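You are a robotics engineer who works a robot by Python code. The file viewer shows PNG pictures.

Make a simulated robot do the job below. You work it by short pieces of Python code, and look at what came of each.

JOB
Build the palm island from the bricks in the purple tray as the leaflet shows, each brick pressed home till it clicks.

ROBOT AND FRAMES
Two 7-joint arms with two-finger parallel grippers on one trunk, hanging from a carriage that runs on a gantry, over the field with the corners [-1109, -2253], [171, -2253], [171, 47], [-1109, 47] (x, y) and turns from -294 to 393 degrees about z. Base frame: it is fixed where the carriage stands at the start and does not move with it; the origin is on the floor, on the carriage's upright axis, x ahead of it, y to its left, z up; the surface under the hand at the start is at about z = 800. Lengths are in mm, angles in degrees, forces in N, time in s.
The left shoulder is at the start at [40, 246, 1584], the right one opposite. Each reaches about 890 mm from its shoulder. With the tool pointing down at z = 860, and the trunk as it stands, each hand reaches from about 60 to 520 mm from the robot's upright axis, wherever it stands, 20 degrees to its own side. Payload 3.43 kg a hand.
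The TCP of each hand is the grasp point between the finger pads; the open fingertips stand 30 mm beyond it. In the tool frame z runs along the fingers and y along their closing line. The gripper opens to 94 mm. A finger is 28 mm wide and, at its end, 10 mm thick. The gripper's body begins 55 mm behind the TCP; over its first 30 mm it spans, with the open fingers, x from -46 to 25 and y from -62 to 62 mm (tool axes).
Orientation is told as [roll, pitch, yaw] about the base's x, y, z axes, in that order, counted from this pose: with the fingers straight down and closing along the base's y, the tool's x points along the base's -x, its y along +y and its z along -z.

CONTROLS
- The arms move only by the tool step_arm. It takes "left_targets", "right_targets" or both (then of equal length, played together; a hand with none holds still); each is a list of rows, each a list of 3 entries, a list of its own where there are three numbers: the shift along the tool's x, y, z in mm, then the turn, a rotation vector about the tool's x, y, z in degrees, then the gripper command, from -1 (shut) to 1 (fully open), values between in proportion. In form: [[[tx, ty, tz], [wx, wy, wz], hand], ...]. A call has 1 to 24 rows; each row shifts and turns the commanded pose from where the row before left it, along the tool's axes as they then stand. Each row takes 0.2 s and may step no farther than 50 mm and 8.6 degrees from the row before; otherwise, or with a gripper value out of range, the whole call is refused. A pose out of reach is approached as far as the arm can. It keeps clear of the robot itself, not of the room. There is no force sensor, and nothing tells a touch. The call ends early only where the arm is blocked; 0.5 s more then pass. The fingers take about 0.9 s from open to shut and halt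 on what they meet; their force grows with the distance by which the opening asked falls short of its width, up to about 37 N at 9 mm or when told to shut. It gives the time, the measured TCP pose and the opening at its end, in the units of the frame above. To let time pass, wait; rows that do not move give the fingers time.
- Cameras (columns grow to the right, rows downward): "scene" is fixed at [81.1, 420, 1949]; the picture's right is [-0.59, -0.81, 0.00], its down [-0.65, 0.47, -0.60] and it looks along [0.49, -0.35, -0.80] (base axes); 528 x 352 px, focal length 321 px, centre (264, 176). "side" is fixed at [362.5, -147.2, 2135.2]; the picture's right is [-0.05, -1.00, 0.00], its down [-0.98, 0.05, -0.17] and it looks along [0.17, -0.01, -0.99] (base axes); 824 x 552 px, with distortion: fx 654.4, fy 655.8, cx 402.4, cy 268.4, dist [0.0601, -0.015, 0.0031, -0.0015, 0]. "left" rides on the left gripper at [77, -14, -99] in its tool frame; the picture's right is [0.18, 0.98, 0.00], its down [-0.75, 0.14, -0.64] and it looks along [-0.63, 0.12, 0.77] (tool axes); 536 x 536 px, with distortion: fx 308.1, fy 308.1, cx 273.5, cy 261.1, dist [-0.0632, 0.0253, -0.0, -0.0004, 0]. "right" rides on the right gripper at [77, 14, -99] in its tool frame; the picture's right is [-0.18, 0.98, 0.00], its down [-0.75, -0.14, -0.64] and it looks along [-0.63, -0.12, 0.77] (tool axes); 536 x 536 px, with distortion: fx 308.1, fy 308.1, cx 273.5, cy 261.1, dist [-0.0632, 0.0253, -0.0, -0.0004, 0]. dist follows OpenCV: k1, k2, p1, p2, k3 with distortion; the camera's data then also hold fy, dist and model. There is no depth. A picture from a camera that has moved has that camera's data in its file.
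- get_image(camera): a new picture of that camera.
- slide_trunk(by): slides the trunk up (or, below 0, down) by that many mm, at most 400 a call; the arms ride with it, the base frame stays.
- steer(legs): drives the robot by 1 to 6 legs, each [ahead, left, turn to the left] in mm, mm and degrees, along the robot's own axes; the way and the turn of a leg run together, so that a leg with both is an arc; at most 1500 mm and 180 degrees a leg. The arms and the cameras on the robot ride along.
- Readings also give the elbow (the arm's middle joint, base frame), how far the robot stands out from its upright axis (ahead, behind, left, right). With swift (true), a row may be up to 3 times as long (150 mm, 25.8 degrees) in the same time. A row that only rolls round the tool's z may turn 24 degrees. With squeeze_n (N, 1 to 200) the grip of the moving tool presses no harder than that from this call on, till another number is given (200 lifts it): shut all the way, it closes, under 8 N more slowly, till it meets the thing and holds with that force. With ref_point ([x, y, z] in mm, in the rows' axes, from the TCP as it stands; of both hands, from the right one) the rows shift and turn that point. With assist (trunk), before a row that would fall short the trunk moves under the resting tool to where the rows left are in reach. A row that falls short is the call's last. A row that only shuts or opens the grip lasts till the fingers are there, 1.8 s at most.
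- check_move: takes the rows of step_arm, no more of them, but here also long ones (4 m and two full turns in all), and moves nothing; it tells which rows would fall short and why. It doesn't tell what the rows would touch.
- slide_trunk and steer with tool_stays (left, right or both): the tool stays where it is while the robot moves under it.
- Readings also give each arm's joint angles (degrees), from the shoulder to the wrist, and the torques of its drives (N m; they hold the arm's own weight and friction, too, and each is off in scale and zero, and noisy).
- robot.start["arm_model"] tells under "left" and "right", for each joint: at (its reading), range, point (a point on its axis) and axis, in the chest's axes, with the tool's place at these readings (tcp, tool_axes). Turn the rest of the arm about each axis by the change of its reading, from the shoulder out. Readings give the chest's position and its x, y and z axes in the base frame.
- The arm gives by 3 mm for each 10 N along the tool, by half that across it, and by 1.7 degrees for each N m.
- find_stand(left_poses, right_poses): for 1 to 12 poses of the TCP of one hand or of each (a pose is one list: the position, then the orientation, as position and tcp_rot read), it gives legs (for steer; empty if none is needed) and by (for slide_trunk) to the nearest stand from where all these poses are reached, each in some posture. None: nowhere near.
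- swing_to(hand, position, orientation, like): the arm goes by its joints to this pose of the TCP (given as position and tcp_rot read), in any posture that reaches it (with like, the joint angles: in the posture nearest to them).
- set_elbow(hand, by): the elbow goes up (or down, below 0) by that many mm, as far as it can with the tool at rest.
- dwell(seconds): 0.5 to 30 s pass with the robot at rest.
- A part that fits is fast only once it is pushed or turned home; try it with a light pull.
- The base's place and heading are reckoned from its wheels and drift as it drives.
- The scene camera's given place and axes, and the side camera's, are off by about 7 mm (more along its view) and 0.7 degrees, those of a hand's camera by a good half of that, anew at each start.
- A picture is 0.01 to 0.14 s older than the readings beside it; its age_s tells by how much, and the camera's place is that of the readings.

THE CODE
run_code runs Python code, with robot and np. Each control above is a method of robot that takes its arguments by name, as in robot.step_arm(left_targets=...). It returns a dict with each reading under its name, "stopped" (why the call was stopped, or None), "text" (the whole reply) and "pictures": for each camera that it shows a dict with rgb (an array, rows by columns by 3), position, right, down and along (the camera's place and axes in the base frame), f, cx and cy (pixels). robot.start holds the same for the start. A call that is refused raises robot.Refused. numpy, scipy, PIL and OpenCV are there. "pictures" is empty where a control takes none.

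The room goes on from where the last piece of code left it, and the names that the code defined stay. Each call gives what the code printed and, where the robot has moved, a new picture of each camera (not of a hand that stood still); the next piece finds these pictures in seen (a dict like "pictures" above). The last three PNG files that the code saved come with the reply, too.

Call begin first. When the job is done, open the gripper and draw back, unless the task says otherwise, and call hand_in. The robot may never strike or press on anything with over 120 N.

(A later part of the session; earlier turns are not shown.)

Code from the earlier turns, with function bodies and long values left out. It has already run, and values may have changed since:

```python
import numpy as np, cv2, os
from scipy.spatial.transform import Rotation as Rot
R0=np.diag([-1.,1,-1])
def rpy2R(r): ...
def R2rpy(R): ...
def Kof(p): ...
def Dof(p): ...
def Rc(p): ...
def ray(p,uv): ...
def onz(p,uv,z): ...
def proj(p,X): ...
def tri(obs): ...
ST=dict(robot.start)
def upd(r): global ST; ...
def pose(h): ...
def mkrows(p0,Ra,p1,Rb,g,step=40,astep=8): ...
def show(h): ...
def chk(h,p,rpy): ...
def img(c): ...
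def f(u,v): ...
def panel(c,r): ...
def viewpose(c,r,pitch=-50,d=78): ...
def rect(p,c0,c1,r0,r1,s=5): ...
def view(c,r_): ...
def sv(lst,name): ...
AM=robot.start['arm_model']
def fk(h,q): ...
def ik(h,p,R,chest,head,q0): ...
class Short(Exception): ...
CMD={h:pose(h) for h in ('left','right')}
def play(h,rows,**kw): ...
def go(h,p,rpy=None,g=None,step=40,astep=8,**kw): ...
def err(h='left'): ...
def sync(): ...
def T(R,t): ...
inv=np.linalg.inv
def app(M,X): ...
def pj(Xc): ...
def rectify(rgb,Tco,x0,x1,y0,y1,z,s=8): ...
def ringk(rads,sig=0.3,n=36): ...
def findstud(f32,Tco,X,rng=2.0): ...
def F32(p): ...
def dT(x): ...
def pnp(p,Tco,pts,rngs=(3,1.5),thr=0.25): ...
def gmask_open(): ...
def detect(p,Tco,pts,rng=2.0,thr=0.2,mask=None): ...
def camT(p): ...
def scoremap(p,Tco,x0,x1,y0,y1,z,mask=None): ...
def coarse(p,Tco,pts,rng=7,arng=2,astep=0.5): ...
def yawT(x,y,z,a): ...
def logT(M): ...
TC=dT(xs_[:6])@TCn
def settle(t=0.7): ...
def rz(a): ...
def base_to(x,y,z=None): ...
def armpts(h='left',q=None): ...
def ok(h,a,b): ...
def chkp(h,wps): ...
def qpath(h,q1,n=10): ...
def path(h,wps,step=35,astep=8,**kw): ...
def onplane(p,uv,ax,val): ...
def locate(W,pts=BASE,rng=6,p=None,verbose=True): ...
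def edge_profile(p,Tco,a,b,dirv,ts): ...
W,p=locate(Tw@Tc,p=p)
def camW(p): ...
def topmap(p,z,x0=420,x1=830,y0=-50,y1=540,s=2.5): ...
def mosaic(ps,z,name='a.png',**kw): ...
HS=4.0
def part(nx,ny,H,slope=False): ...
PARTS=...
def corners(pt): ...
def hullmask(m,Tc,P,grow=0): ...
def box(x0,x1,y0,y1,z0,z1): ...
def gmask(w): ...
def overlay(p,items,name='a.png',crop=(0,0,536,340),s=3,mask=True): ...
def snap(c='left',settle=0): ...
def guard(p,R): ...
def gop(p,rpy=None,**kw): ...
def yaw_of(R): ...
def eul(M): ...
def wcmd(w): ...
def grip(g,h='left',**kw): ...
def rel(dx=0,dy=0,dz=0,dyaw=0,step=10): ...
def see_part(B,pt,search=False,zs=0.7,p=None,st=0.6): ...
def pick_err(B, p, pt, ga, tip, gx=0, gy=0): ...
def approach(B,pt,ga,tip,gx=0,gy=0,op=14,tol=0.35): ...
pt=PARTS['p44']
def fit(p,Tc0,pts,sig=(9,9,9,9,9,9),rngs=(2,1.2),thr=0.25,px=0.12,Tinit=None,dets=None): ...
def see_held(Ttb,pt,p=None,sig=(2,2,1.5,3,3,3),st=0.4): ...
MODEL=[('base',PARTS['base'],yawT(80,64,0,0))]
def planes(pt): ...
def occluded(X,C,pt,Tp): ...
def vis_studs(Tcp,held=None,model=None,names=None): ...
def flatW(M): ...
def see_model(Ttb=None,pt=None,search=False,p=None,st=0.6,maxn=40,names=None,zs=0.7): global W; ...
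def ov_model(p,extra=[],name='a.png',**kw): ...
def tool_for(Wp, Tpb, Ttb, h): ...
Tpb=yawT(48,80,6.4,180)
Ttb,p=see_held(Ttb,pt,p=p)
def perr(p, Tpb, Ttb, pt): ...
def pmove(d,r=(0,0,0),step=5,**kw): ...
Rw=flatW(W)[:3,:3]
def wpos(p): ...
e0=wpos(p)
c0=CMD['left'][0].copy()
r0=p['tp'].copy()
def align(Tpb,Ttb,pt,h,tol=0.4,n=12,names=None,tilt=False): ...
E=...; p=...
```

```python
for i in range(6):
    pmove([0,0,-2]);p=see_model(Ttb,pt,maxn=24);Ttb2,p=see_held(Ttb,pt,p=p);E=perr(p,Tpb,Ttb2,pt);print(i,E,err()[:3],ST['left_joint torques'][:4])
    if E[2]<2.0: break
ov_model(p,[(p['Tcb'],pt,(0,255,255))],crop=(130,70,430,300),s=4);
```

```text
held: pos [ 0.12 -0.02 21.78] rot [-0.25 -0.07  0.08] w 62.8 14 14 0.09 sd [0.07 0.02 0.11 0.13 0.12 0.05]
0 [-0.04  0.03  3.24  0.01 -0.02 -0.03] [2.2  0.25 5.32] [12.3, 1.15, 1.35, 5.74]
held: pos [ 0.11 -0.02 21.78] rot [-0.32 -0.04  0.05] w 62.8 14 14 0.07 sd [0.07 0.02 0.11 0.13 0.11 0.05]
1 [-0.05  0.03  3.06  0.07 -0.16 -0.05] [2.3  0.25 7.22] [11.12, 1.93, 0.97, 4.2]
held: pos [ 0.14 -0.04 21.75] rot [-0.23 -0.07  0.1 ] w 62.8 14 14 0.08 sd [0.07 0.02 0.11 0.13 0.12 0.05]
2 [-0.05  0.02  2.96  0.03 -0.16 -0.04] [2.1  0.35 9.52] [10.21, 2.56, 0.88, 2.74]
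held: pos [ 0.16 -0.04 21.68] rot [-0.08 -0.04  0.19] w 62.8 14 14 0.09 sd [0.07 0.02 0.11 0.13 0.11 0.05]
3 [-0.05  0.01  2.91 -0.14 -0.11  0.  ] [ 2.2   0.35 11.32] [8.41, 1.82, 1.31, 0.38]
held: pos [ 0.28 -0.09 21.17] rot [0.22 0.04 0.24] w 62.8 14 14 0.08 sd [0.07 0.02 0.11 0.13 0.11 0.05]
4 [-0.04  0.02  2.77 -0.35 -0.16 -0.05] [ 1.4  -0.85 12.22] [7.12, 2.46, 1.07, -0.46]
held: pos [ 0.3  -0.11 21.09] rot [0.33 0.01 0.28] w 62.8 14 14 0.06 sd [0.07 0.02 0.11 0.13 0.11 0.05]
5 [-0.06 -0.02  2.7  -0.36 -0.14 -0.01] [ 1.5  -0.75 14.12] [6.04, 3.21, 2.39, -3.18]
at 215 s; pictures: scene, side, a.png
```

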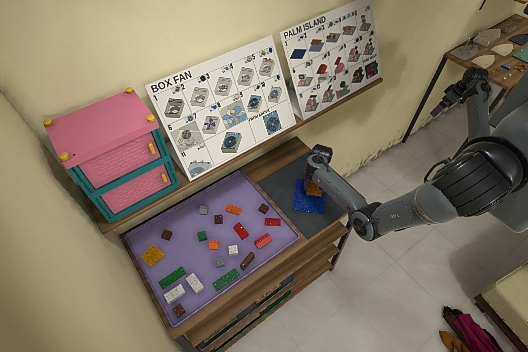

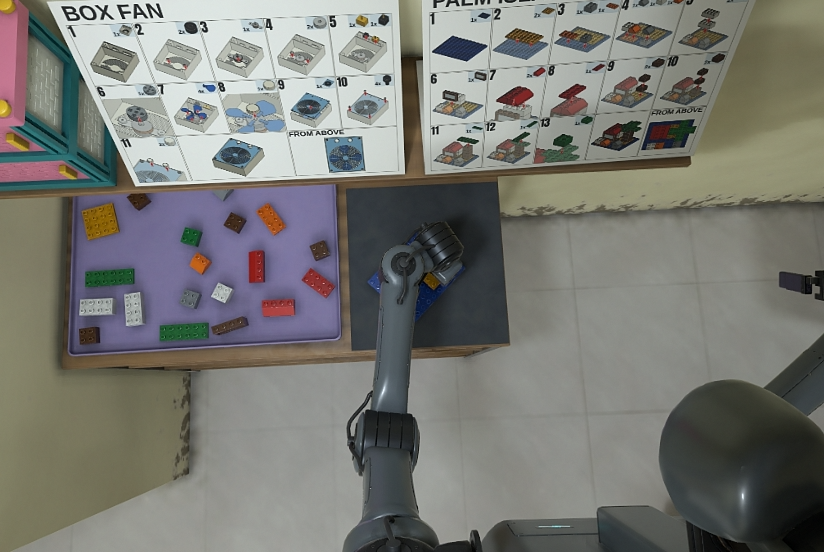

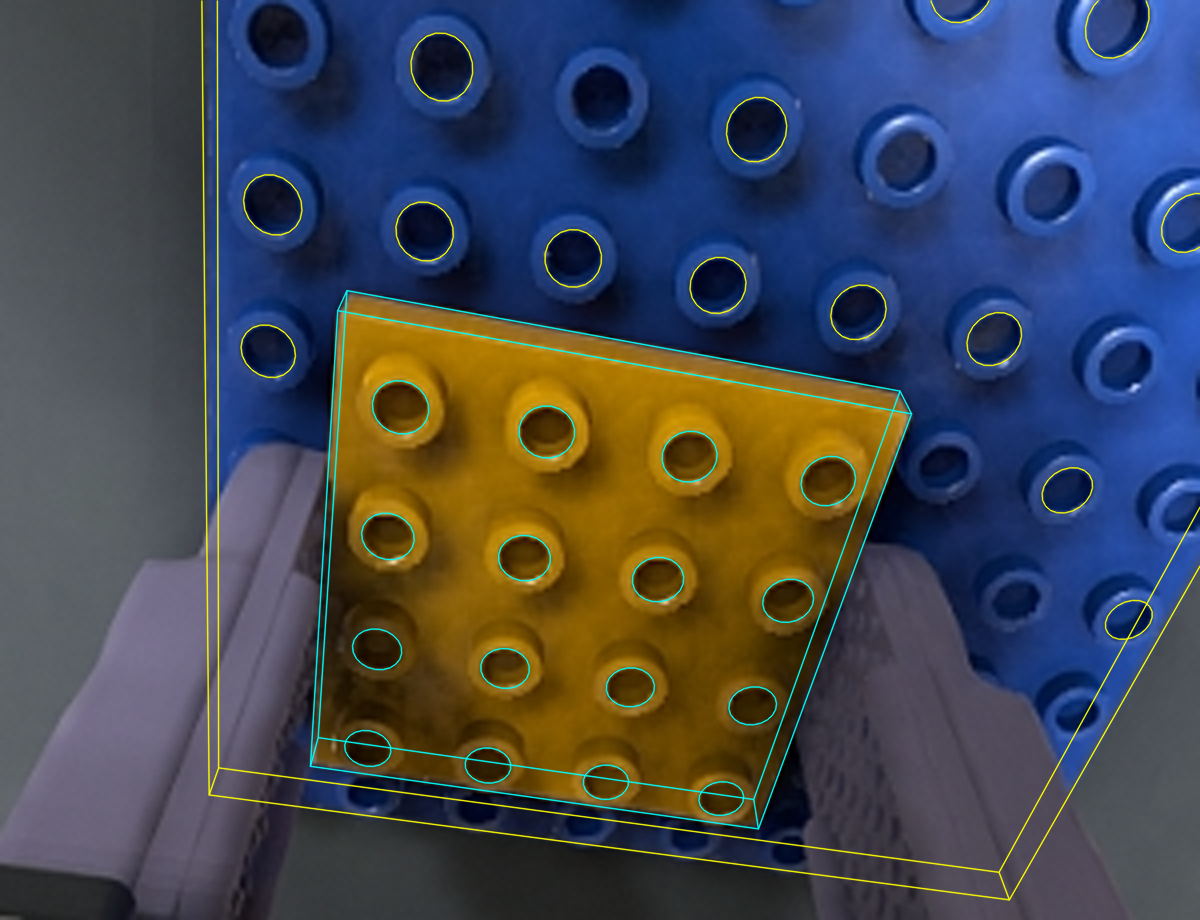

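```python
pmove([0,0,13],step=4); settle(0.5); print(err(),ST['left_joint torques'][:4])
grip(wcmd(72)); pmove([0,0,16],step=4)
def see_placed(Tpb,pt,p=None,names=None,held=None,sig=(1,1,3,3,3,2),h0=1.0):
    # model pose from the other parts, then this part's own pose
    MODEL.append(('new',pt,Tpb))
    try:
        nm=[m[0] for m in MODEL[:-1]] if names is None else names
        p=see_model(p=p,names=nm,maxn=30)
        X=vis_studs(p['Tcp'],names=['new'])
    finally: MODEL.pop()
    Tc,inf=fit(p,p['Tcp']@T(np.eye(3),[0,0,h0])@Tpb,app(inv(Tpb),X),sig=sig,rngs=(2.5,1.2))
    p['Tcb']=Tc;E=perr(p,Tpb,TC@Tc,pt)
    print('placed',E,inf['good'],inf['n'],'sd',inf['sd'][2:5],'ref',p['inf']['good'])
    return p,E
p,E=see_placed(Tpb,pt,h0=2.5)
grip(-1);p,E=see_placed(Tpb,pt,h0=2.5);print(ST['left_gripper_width'])
ov_model(p,[(p['Tcb'],pt,(0,255,255))],crop=(130,70,430,300),s=4);
```

```text
[ 1.2  -0.75  1.22 -0.14  0.14 -0.12] [13.3, 0.71, 1.31, 6.89]
placed [ 0.05  0.01  2.94 -0.55 -0.2  -0.  ] 16 16 sd [0.12 0.13 0.13] ref 25
placed [ 0.09 -0.01  3.   -0.63 -0.26  0.03] 8 8 sd [0.13 0.21 0.2 ] ref 29
0.0
at 221 s; pictures: scene, left, side, a.png
```

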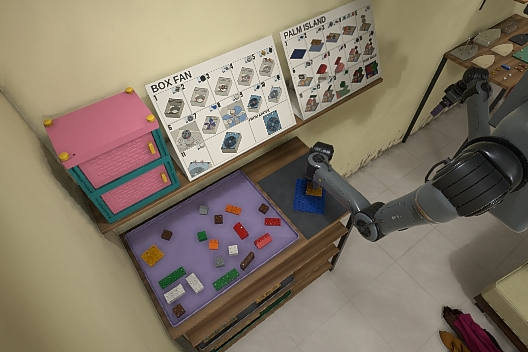

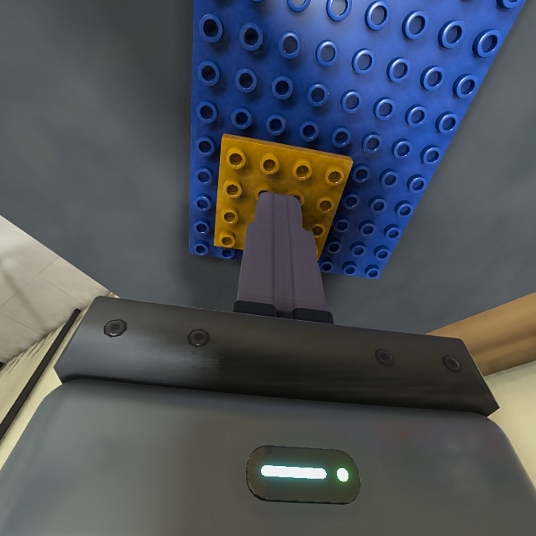

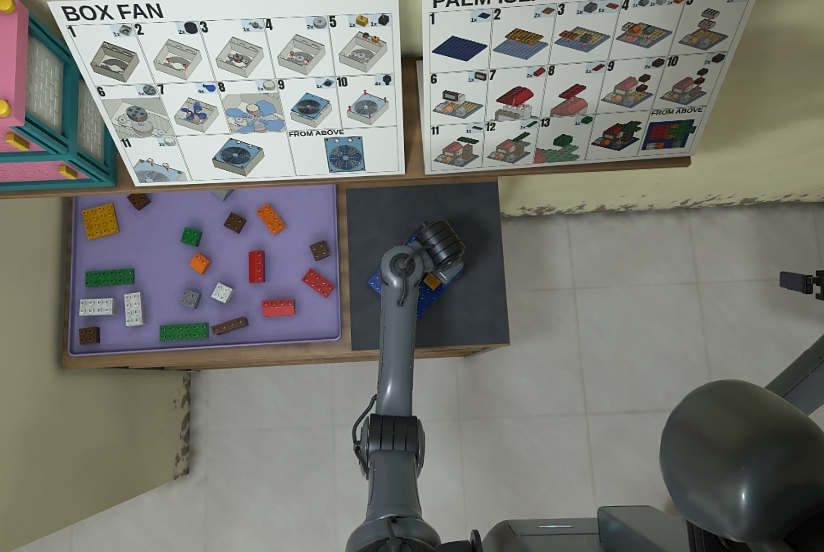

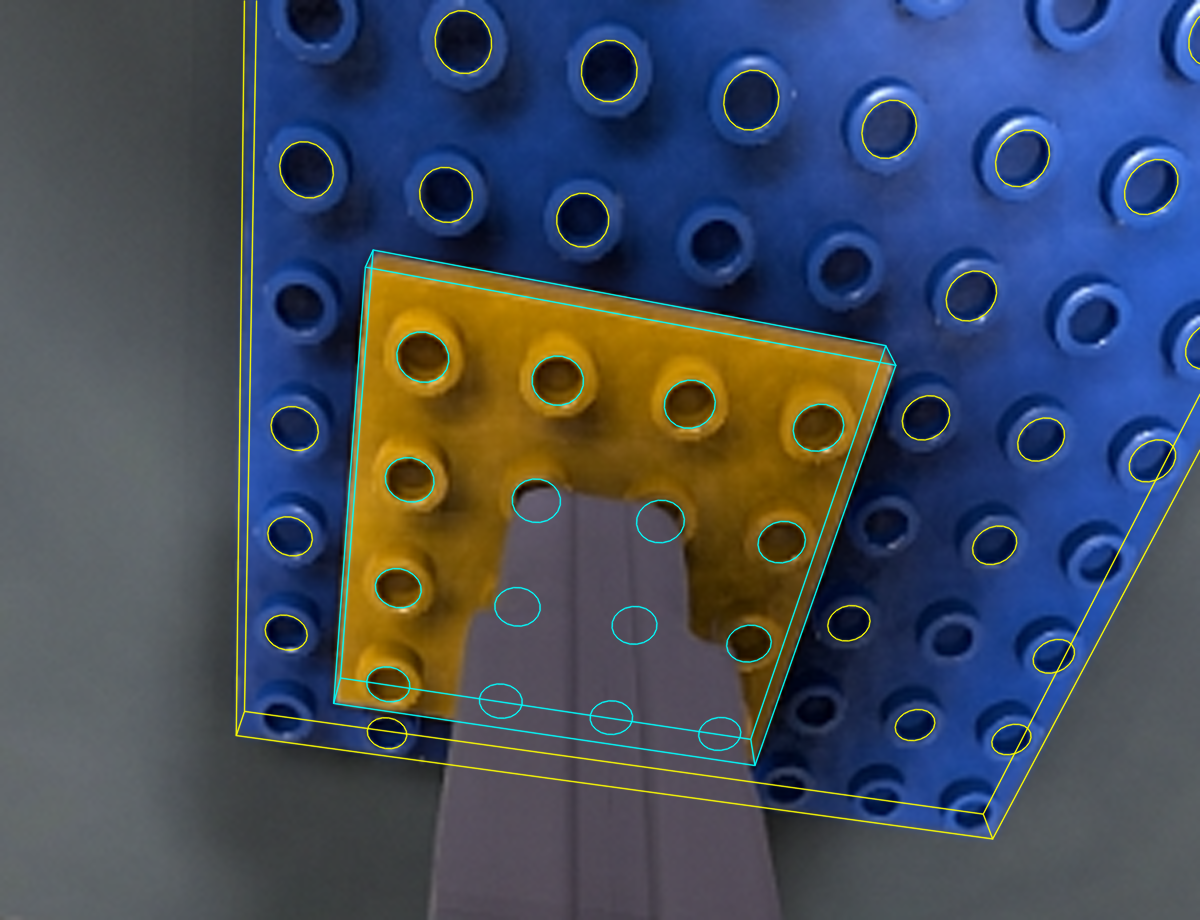

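```python
def tip_in_plate(p): return app(inv(p['Tcp'])@inv(TC),[0,0,30])
grip(wcmd(7))
p,E=see_placed(Tpb,pt,h0=2.5);tp=tip_in_plate(p);print(tp)
pmove([48-tp[0],80-tp[1],6.4+3+1.5-tp[2]],step=3)
p,E=see_placed(Tpb,pt,h0=2.5);tp=tip_in_plate(p);print(tp,err()[:3],ST['left_joint torques'][:4]);e0=err()[2]
for dz in (5,5,4,3,3,3):
    pmove([0,0,-dz],step=2);p,E=see_placed(Tpb,pt,h0=E[2]-0.3);print('   tip',tip_in_plate(p),'defl',(err()[2]-e0).round(1),ST['left_joint torques'][:4])
    if E[2]<0.5: break
ov_model(p,[(p['Tcb'],pt,(0,255,255))],crop=(130,70,430,300),s=4);
```

```text
placed [ 0.   -0.06  3.04 -0.69  0.04  0.08] 6 6 sd [0.19 0.32 0.43] ref 29
[47.44 80.98 14.51]
placed [-0.02 -0.08  2.84 -0.6  -0.14  0.06] 4 4 sd [1.18 0.81 2.77] ref 29
[47.56 80.21 10.74] [ 0.49 -1.93 -1.26] [15.31, -0.6, 1.11, 9.64]
placed [ 0.08  0.1   3.03 -0.14 -0.21 -0.13] 4 4 sd [1.19 0.79 2.77] ref 29
   tip [47.67 80.11  9.49] defl 4.5 [12.43, 0.99, 1.51, 6.16]
placed [ 0.07  0.18  3.09  0.2  -0.15 -0.25] 4 4 sd [1.19 0.8  2.77] ref 29
   tip [47.66 80.06  9.4 ] defl 9.4 [11.33, 2.96, 1.66, 3.37]
placed [ 0.01  0.17  2.88  0.85 -0.03 -0.27] 4 4 sd [1.19 0.79 2.77] ref 28
   tip [47.6  79.89  9.03] defl 11.3 [9.34, 4.2, 2.05, -0.12]
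placed [-0.06  0.06  1.    0.38  0.66 -0.1 ] 4 4 sd [1.19 0.8  2.77] ref 28
   tip [47.64 79.91  6.89] defl 13.3 [8.17, 4.28, 1.15, -0.23]
placed [ 0.07  0.09  0.29  0.28  0.17 -0.17] 4 4 sd [1.19 0.8  2.77] ref 28
   tip [47.7  79.93  6.61] defl 16.1 [7.09, 5.93, 1.99, -2.25]
at 231 s; pictures: scene, left, side, a.png
```

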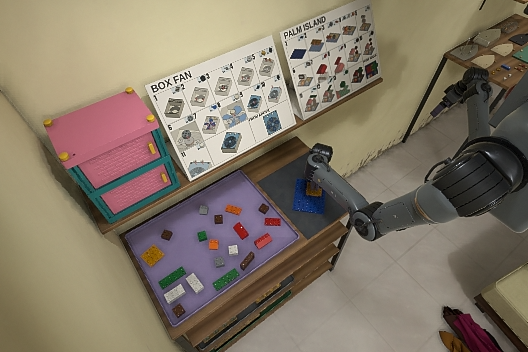

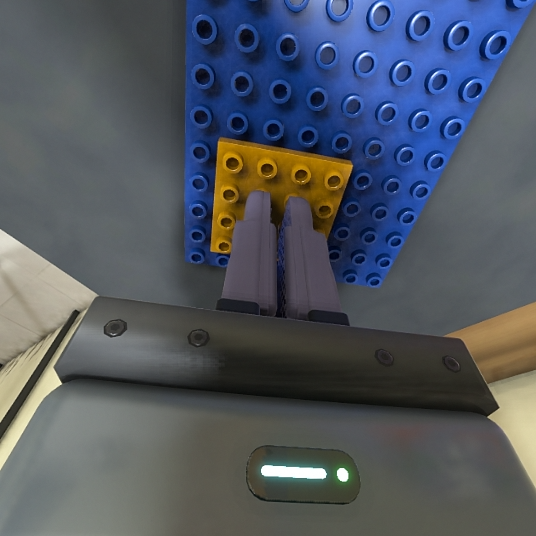

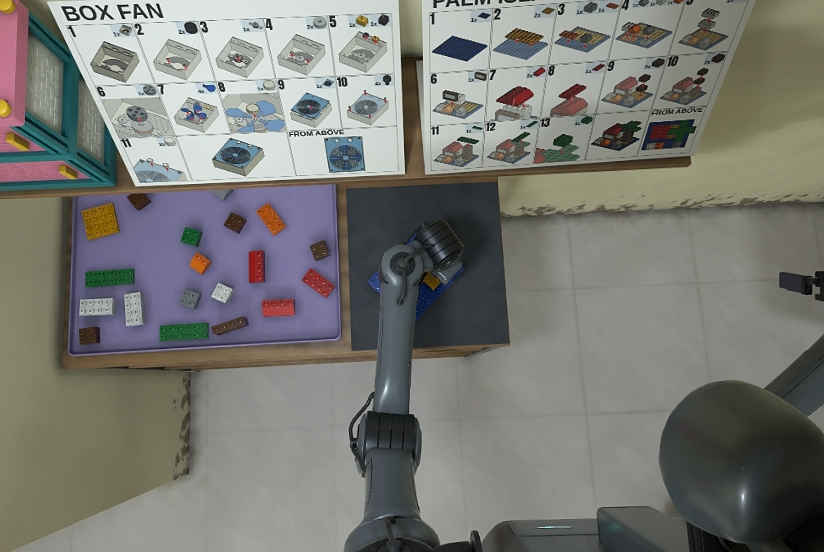

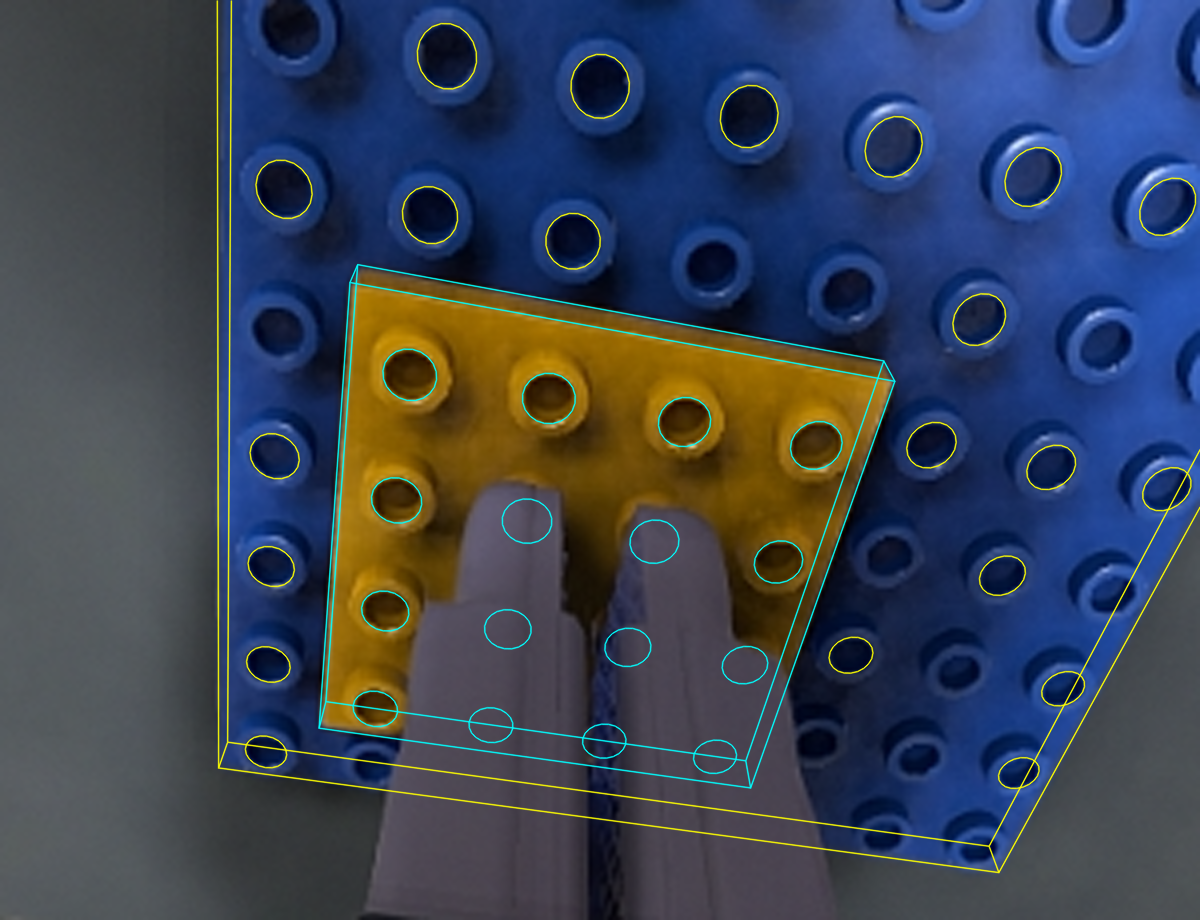

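```python
pmove([0,0,-3],step=2);p,E=see_placed(Tpb,pt,h0=0);print('   tip',tip_in_plate(p),'defl',(err()[2]-e0).round(1),ST['left_joint torques'][:4])
pmove([0,0,34],step=5);grip(1)
p,E=see_placed(Tpb,pt,h0=0)
ov_model(p,[(p['Tcb'],pt,(0,255,255))],crop=(130,40,430,300),s=4);
```

```text
placed [ 0.08  0.03  0.12  0.1  -0.05 -0.08] 4 4 sd [1.19 0.79 2.77] ref 29
   tip [47.71 79.92  6.58] defl 19.0 [4.83, 6.96, 1.38, -4.34]
placed [-0.01 -0.03  0.1  -0.18  0.04  0.01] 16 16 sd [0.14 0.14 0.14] ref 28
at 236 s; pictures: scene, left, side, a.png
```

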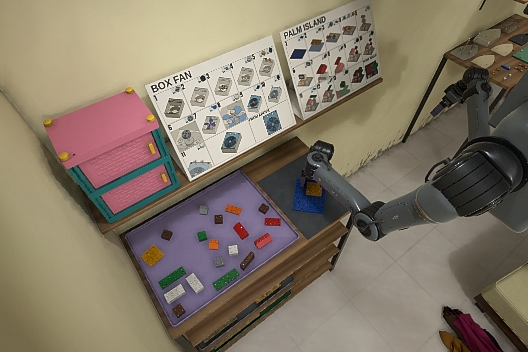

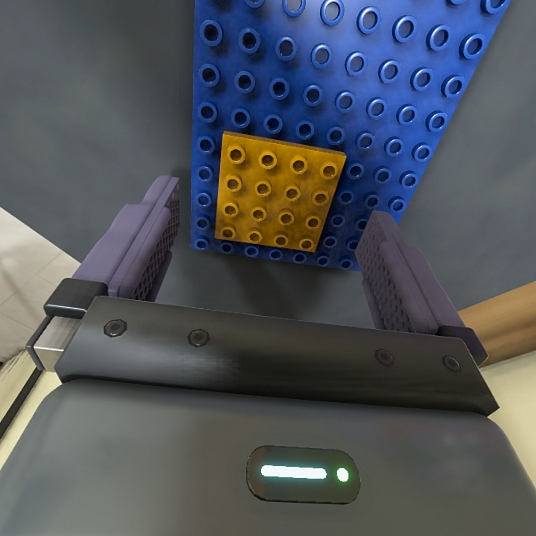

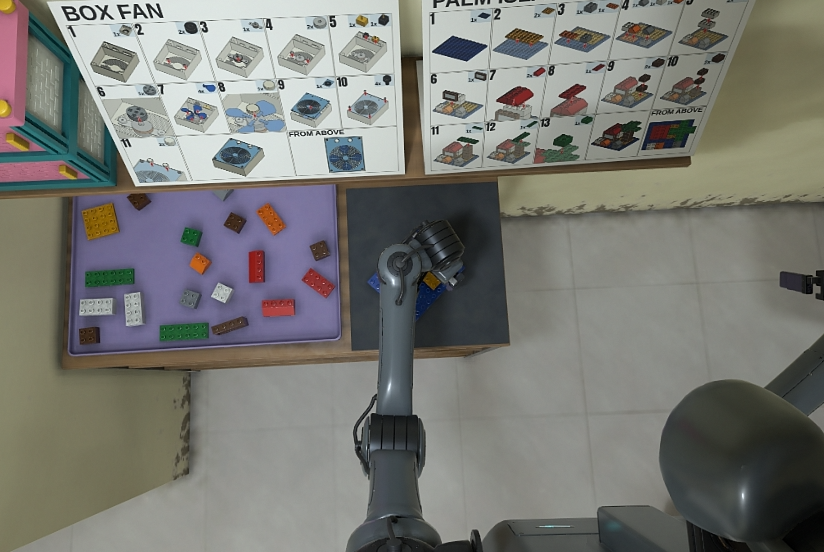

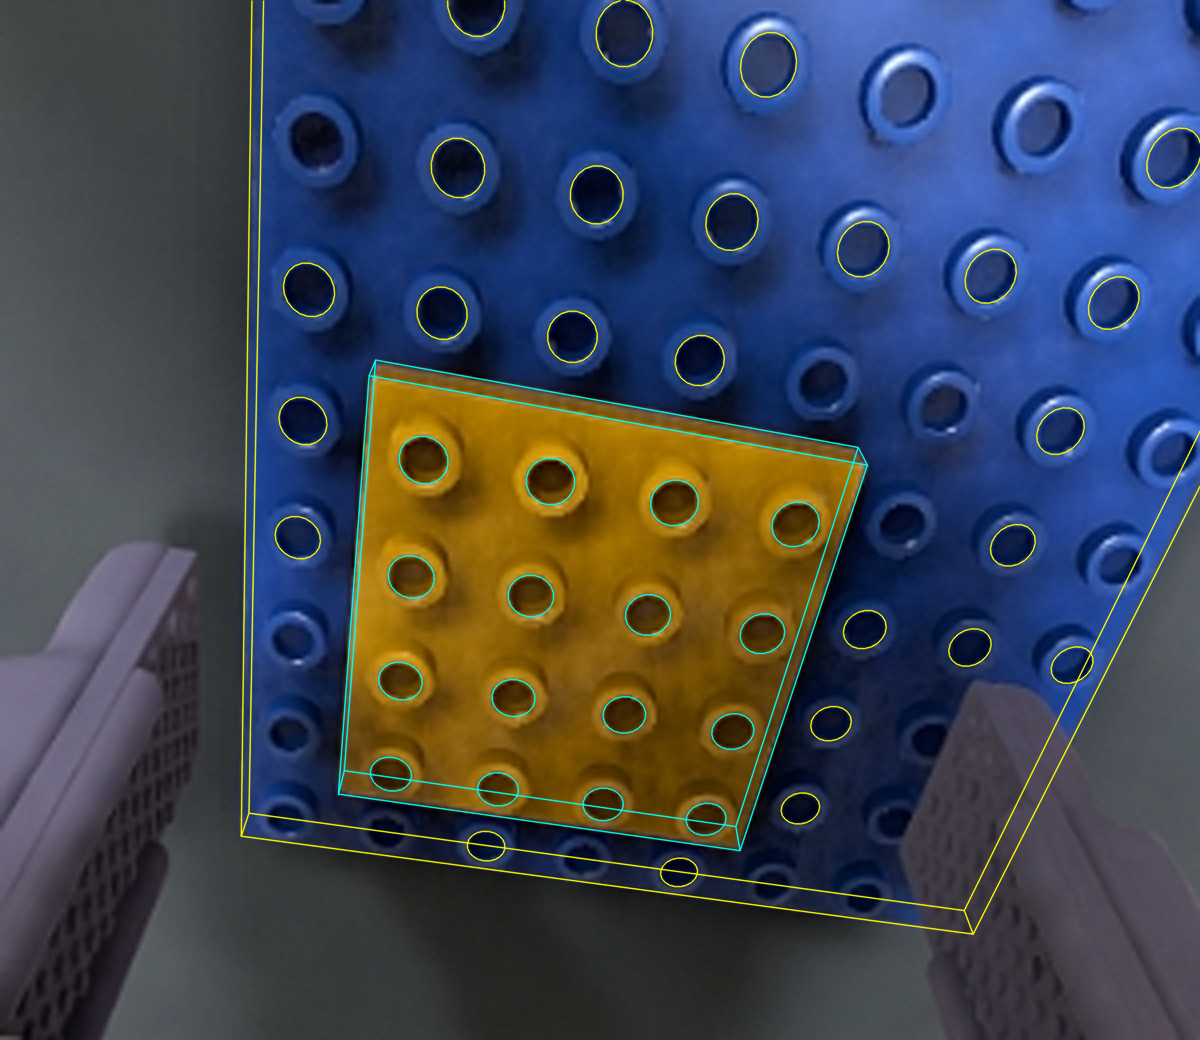

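```python
MODEL.append(('Y1',pt,Tpb))
WALL=546
def clear_pts(pts,p,R):
    c=1e9
    for P,r,top in((pts[4],42,48),(pts[5],55,40)):
        c=min(c,max(670-(P[0]+r),1124-(P[2]+top)))
    body=np.r_[box(-46,25,-62,62,-85,-55),box(60,100,-35,5,-125,-85)]@R.T+p
    wl=WALL-max(body[:,1].max(),pts[4][1]+40,pts[5][1]+50,pts[3][1]+55)
    return c,wl
def ride(x=None,y=None,z=None):
    c=np.array(ST['chest position']);t=np.array([c[0] if x is None else x,c[1] if y is None else y,c[2] if z is None else z])
    d=t-c;p,R=pose('left');pts=armpts()
    mid=[0,0,d[2]] if d[2]>0 else [d[0],d[1],0]
    for o in (np.array(mid),d):
        cs,wl=clear_pts(pts+o,p+o,R)
        if cs<6 or wl<3: raise Short('ride clearance %.0f %.0f'%(cs,wl))
    old=CMD['left'][1]
    base_to(*t)
    level()
def level():
    # keep the commanded tilt bookkeeping honest after a sync: nothing to move
    pass
def guard(p,R):
    ch=np.array(ST['chest position']);hd=yaw_of(np.array(ST['chest axes']).T);rg=np.array(AM['left']['range'])
    q,e,pts=ik('left',p,R,ch,hd,np.array(ST['left_joint angles'],float).clip(rg[:,0]+4,rg[:,1]-4))
    return clear_pts(pts,np.array(p,float),R),q
def gop(p,rpy=None,**kw):
    R=CMD['left'][1] if rpy is None else (rpy if np.ndim(rpy)==2 else rpy2R(rpy))
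    p0,Ra=CMD['left'];p=np.array(p,float)
    rv=Rot.from_matrix(Ra.T@R).as_rotvec();big=np.linalg.norm(p-p0)>30 or np.linalg.norm(rv)>0.3
    if max(p[0],p0[0])>590 or max(p[1],p0[1])>400:
        for s in ((0.33,0.66,1) if big else (1,)):
            (c,wl),q=guard(p0+(p-p0)*s,Ra@Rot.from_rotvec(rv*s).as_matrix())
            if c<6 or wl<2: raise Short('clearance shelf %.0f wall %.0f at %s'%(c,wl,p0+(p-p0)*s))
    if big:
        t=chkp('left',[(p,R)])
        if 'every row' not in t: raise Short(t[:250])
    return go('left',p,R,**kw)
def stat():
    p,R=pose('left');print('tcp',p,ST['left_tcp_rot'],'w',ST['left_gripper_width'],'q',ST['left_joint angles'],'chest',ST['chest position'],'clear',np.round(clear_pts(armpts(),p,R)),'t',ST['time'])
gop([583,-200,895],step=15); gop([580,-130,905],[0,0,25],step=20); gop([580,-120,905],[0,0,100],step=20); stat()
ride(100,36); stat()
```

```text
tcp [ 581.1 -120.1  905.1] [0.1, -0.1, 100.0] w 93.9 q [8.1, 0.7, -0.5, 88.5, 5.9, -96.7, 95.4] chest [96.9, -369.4, 1414.0] clear [ 34. 610.] t 242.2
tcp [585.4 289.7 904.5] [0.0, 0.0, 99.7] w 93.9 q [8.1, 0.7, -0.5, 88.5, 5.9, -96.7, 95.3] chest [100.9, 42.9, 1414.1] clear [ 29. 200.] t 245.3
at 245 s; pictures: scene, right, left, side
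```

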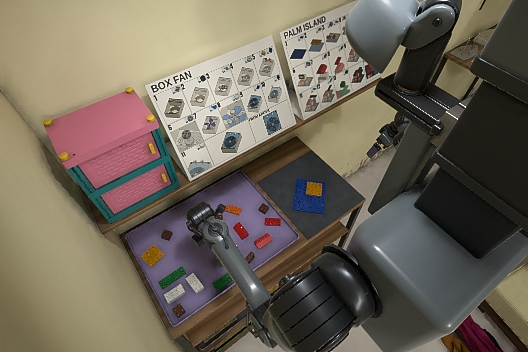

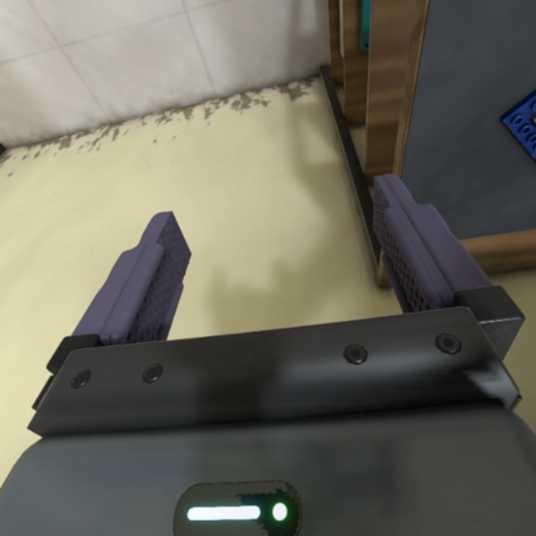

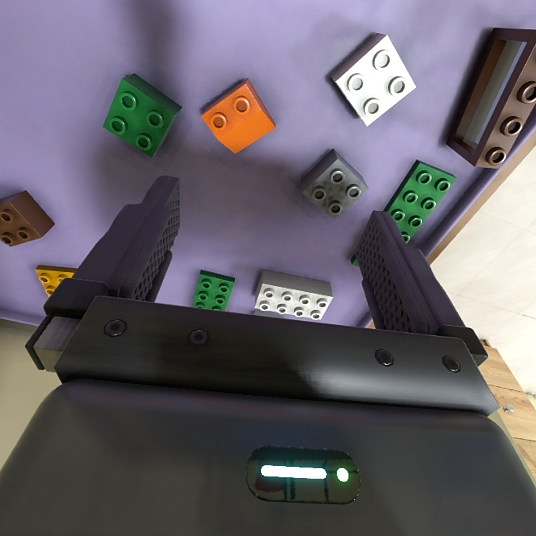

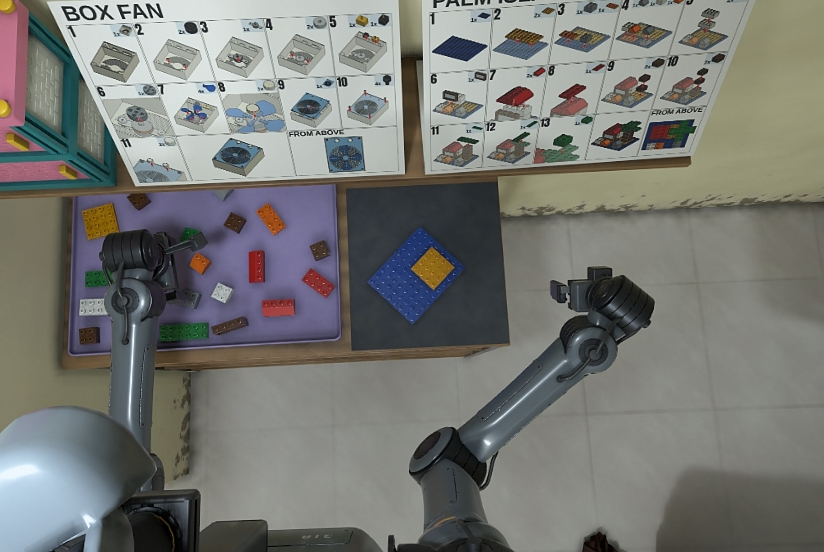

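```python
ride(z=1378); ride(160); stat()
gop([712,435,870],[0,0,102],step=20); stat()
pt=PARTS['p44']
B,p,inf=see_part(yawT(716,474,0,12),pt,search=(7,8));print(B[:3,3],eul(B),inf['good'],inf['n'],inf['med'])
overlay(p,[(p['Tcb'],pt,(0,255,255))]);
```

```text
tcp [646.5 288.2 867.6] [0.0, 0.0, 99.7] w 93.9 q [8.1, 0.6, -0.4, 88.1, 5.4, -96.3, 95.6] chest [161.2, 42.3, 1380.5] clear [ 27. 201.] t 248.7
tcp [711.1 435.6 871.5] [0.1, 0.1, 101.8] w 93.9 q [22.9, 6.8, 15.6, 67.5, 2.3, -91.4, 83.6] chest [161.2, 42.2, 1380.5] clear [17. 53.] t 251.0
[715.68 472.3  814.85] [ 0.02 -0.04 13.37] 16 16 0.06
at 252 s; pictures: scene, right, left, side, a.png
```

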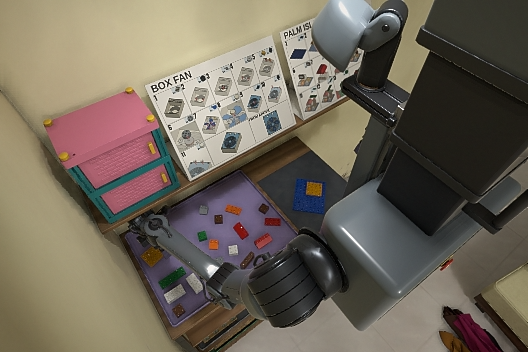

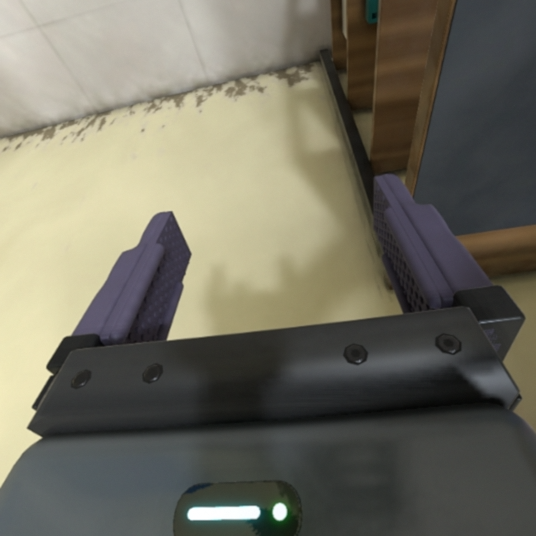

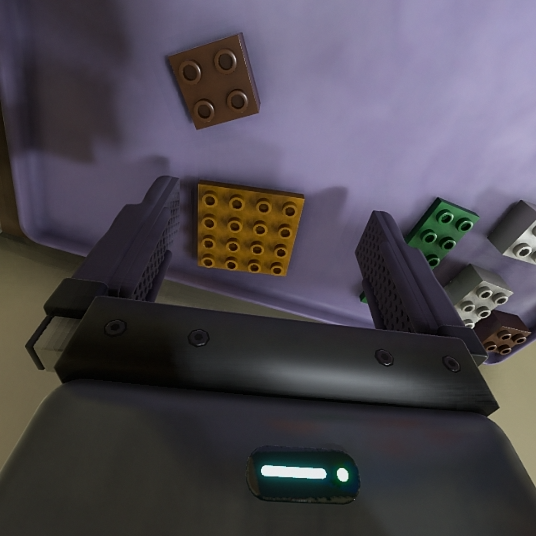

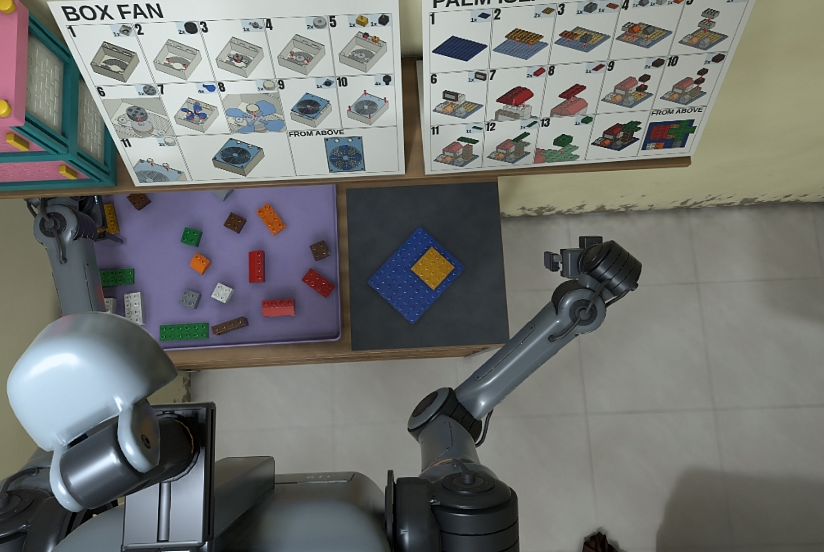

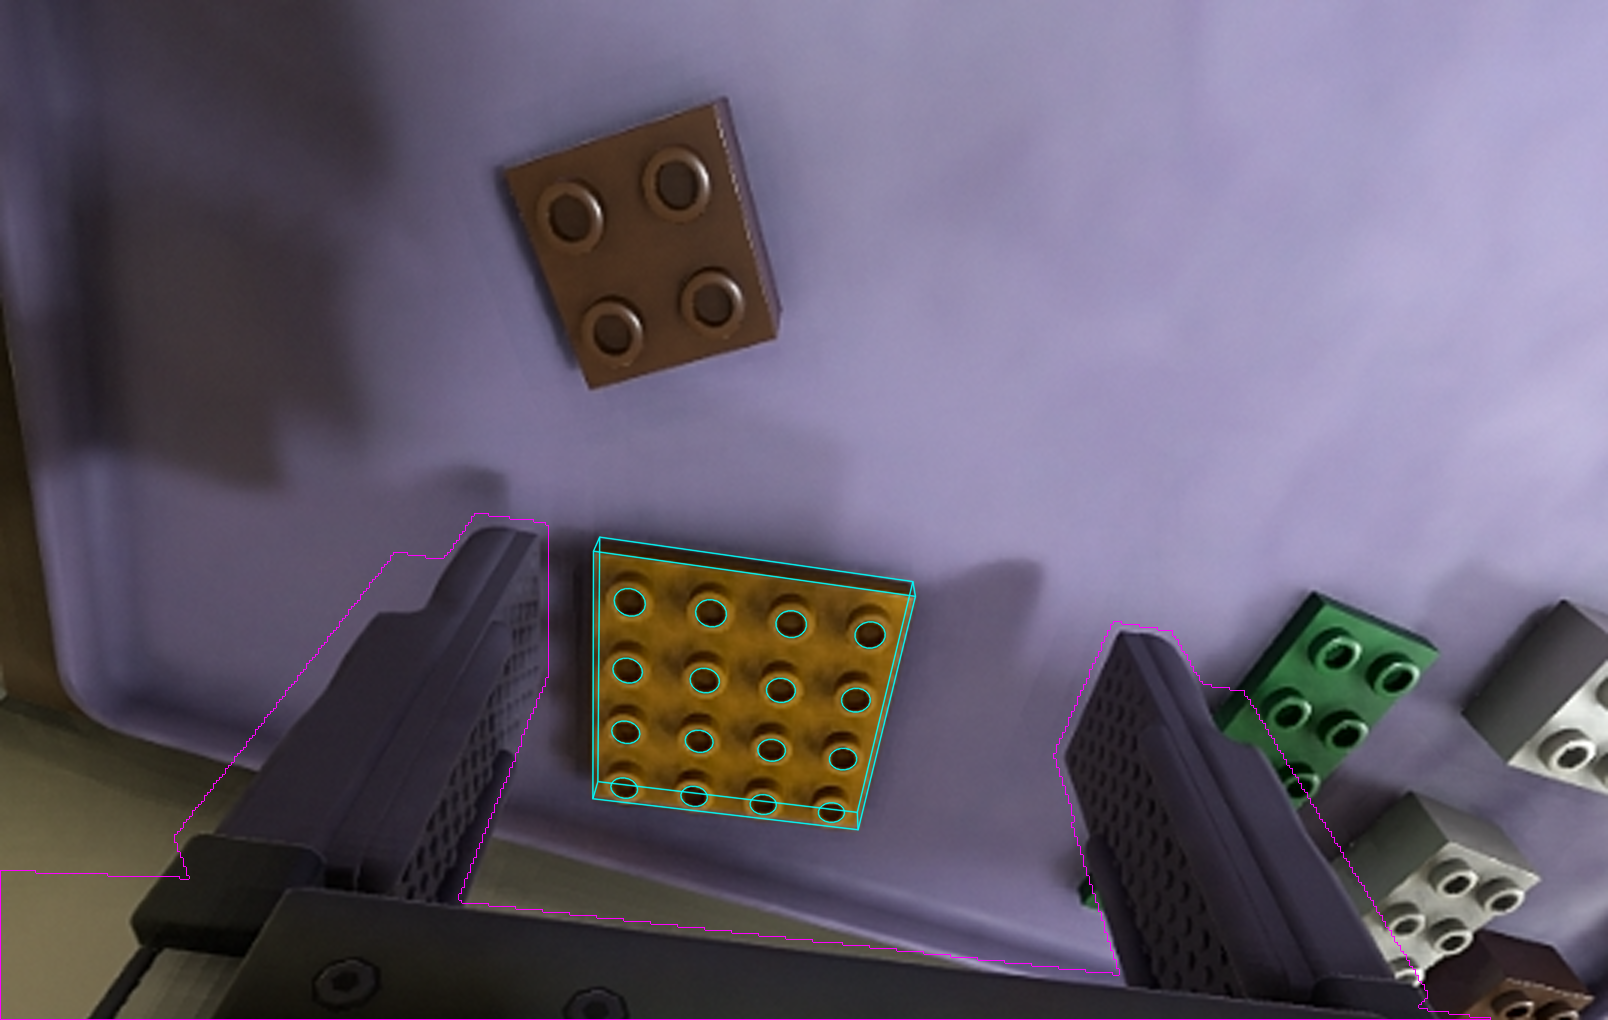

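```python
def approach(B,pt,ga,tip,gx=0,gy=0,op=14,tol=0.5,xtol=1.0):
    wd=(pt['ny'] if abs(np.cos(np.radians(ga)))>0.7 else pt['nx'])*16
    grip(wcmd(min(93.7,wd+op)))
    seq=[pt['H']+HS+6,tip+3.0]+[tip]*6
    for k,tp_ in enumerate(seq):
        B,p,inf=see_part(B,pt);d,dy=pick_err(B,p,pt,ga,tp_,gx,gy)
        print(' tip',round(tp_,1),'d',d,round(dy,2),inf['good'],inf['n'],inf['med'],'z',(B[2,3]-pt['H']-HS).round(2))
        if inf['good']<min(len(pt['studs']),max(2,len(pt['studs'])//2)): overlay(p,[(p['Tcb'],pt,(0,255,255))]);raise Short('poor fit')
        if tp_==tip and abs(d[2])<tol and np.hypot(*d[:2])<xtol and abs(dy)<0.7: break
        if k==len(seq)-1: break
        if np.hypot(*d[:2])>2 or abs(dy)>2:
            if k>0 and np.hypot(*d[:2])>5: raise Short('large error')
            rel(d[0],d[1],max(d[2],0),dy); rel(0,0,min(d[2],0),step=4)
        else:
            g=1 if k<3 else 0.6
            rel(*(d*g),dy*g,step=4)
    return B,p
def take(B,pt,ga,tip,lift=35,sig=(1.5,0.3,0.3,0.5,0.5,0.3),**kw):
    B,p=approach(B,pt,ga,tip,**kw)
    Ttb=TC@p['Tcb'];print('before',Ttb[:3,3])
    grip(-1)
    # prior: jaws centre the brick and square it
    M=R0@Ttb[:3,:3];e=Rot.from_matrix(M).as_euler('xyz',degrees=True);e[2]=np.round(e[2]/90)*90
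    Tp=T(R0@Rot.from_euler('xyz',e,degrees=True).as_matrix(),Ttb[:3,3]*[1,0,1])
    rel(dz=10,step=4); Ttb,p=see_held(Tp,pt,sig=sig)
    rel(dz=lift-10,step=8); Ttb,p=see_held(Tp,pt,sig=sig)
    overlay(p,[(p['Tcb'],pt,(0,255,255))],crop=(130,100,430,330),s=3,mask=False)
    return Ttb
Ttb=take(B,pt,90,2.0);stat()
```

```text
tip 16.4 d [  4.61  36.85 -20.64] 1.53 16 16 0.06 z 804.46
 tip 5.0 d [ -0.34  -0.38 -12.67] -0.24 16 16 0.06 z 804.13
 tip 2.0 d [-0.15  0.15 -2.23] 0.28 16 16 0.06 z 803.77
 tip 2.0 d [ 0.43  1.01 -0.14] -0.19 16 16 0.05 z 803.56
 tip 2.0 d [-1.23  0.41  0.  ] -0.22 16 16 0.06 z 803.5
 tip 2.0 d [-0.36 -0.18 -0.97] 0.3 16 16 0.07 z 803.93
 tip 2.0 d [0.23 0.63 0.03] 0.28 16 16 0.06 z 804.43
before [-0.54 -0.36 21.57]
held: pos [-0.35  0.1  21.42] rot [  0.16  -0.2  -90.1 ] w 62.9 14 14 0.03 sd [0.02 0.06 0.1  0.11 0.12 0.05]
held: pos [-0.36  0.1  21.44] rot [  0.18  -0.15 -90.1 ] w 62.9 14 14 0.05 sd [0.02 0.06 0.1  0.11 0.12 0.05]
tcp [716.8 471.  870.9] [0.1, 0.1, 103.8] w 62.9 q [25.8, 9.1, 18.3, 62.4, 3.1, -89.7, 81.2] chest [161.3, 42.3, 1380.5] clear [15. 15.] t 267.3
at 267 s; pictures: scene, left, side, a.png
```

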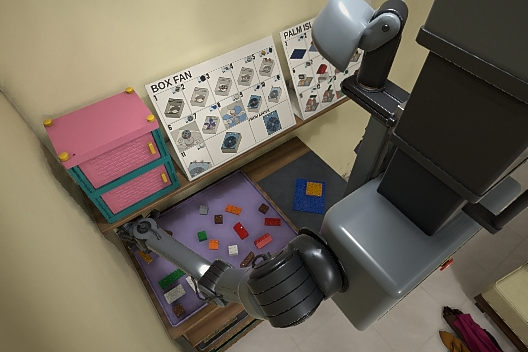

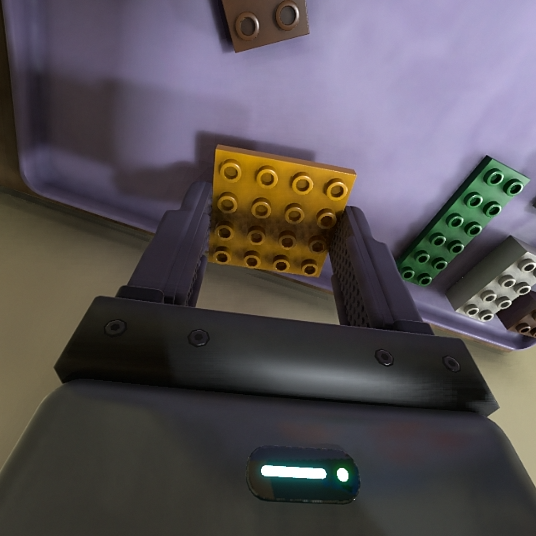

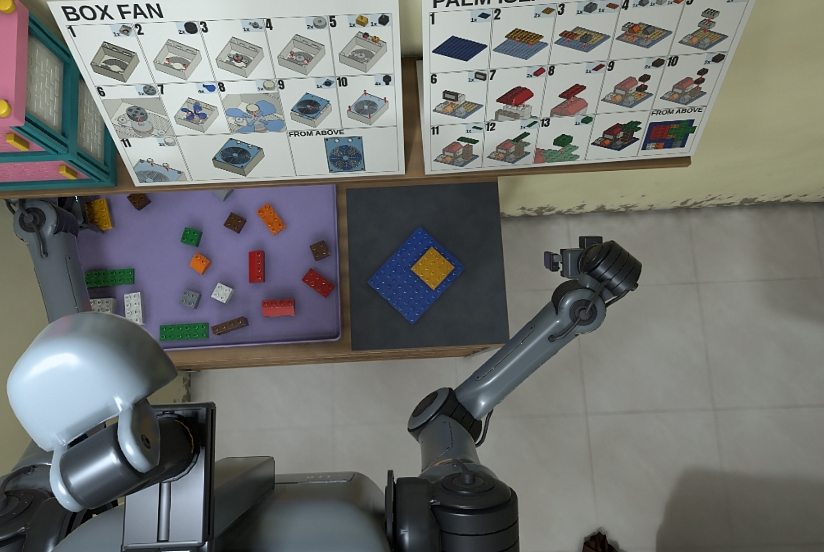

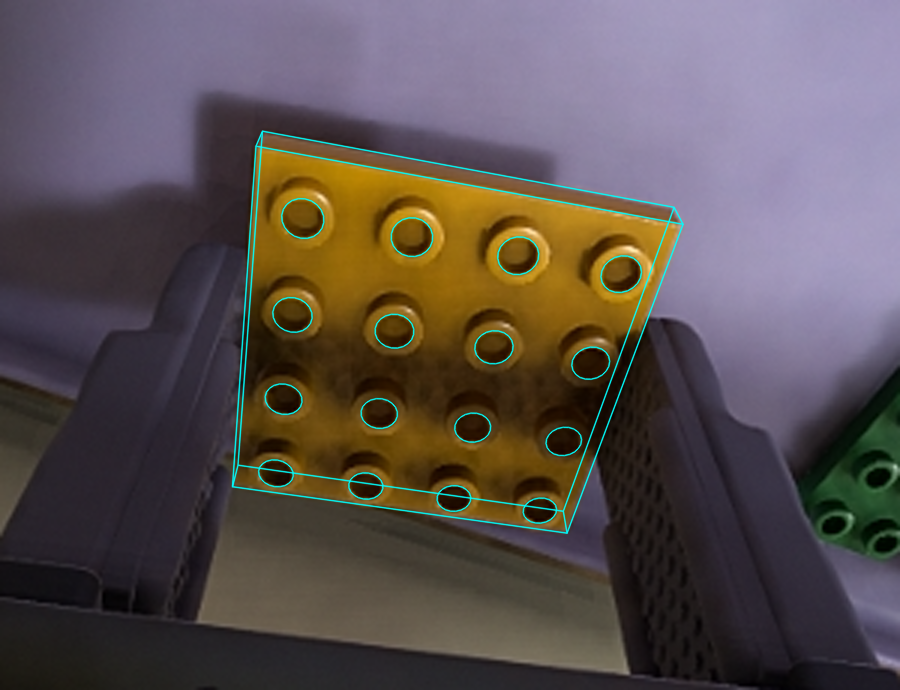

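```python
def seat(u,v,z,psi,Ttb): return yawT(u,v,z,psi+np.round(yaw_of(R0@Ttb[:3,:3])/90)*90)
def hover(Tpb,Ttb,pt,h=30,names=None):
    G=tool_for(flatW(W),Tpb,Ttb,h);ps=yaw_of(G[:3,:3]@R0)
    z=max(CMD['left'][0][2],G[2,3])
    gop([G[0,3],G[1,3],z],[0,0,ps],step=20);gop(G[:3,3],step=10);stat()
    p=see_model(Ttb,pt,search=True,names=names);print('model',p['inf']['good'],p['inf']['n'],p['inf']['med'],app(W,[80,64,0]),eul(W))
    print('E',perr(p,Tpb,Ttb,pt))
    ov_model(p,[(inv(TC)@Ttb,pt,(0,255,255)),(p['Tcp']@Tpb,dict(pt,studs=np.zeros((0,3))),(255,0,255))],s=2)
    return p
gop([645,300,874],[0,0,110],step=20); ride(100); ride(z=1414); ride(70,-380); stat()
Tpb=seat(112,80,6.4,0,Ttb)
p=hover(Tpb,Ttb,pt)
```

```text
tcp [ 552.9 -107.4  909.7] [-0.3, -0.1, 110.8] w 62.9 q [8.3, 2.1, -2.4, 89.6, 16.5, -98.1, 96.6] chest [73.0, -372.6, 1409.4] clear [ 62. 589.] t 276.5
tcp [ 540.5 -162.1  871.6] [0.2, 0.2, 134.4] w 62.9 q [7.2, -0.4, -10.6, 85.0, 29.1, -92.4, 116.0] chest [73.0, -372.6, 1409.4] clear [ 75. 626.] t 279.6
model 23 29 0.18 [ 572.77 -172.29  812.84] [  0.22  -0.   134.45]
E [-0.58 -0.3  29.96 -0.17 -0.08 -0.15]
at 280 s; pictures: scene, right, left, side, a.png
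```

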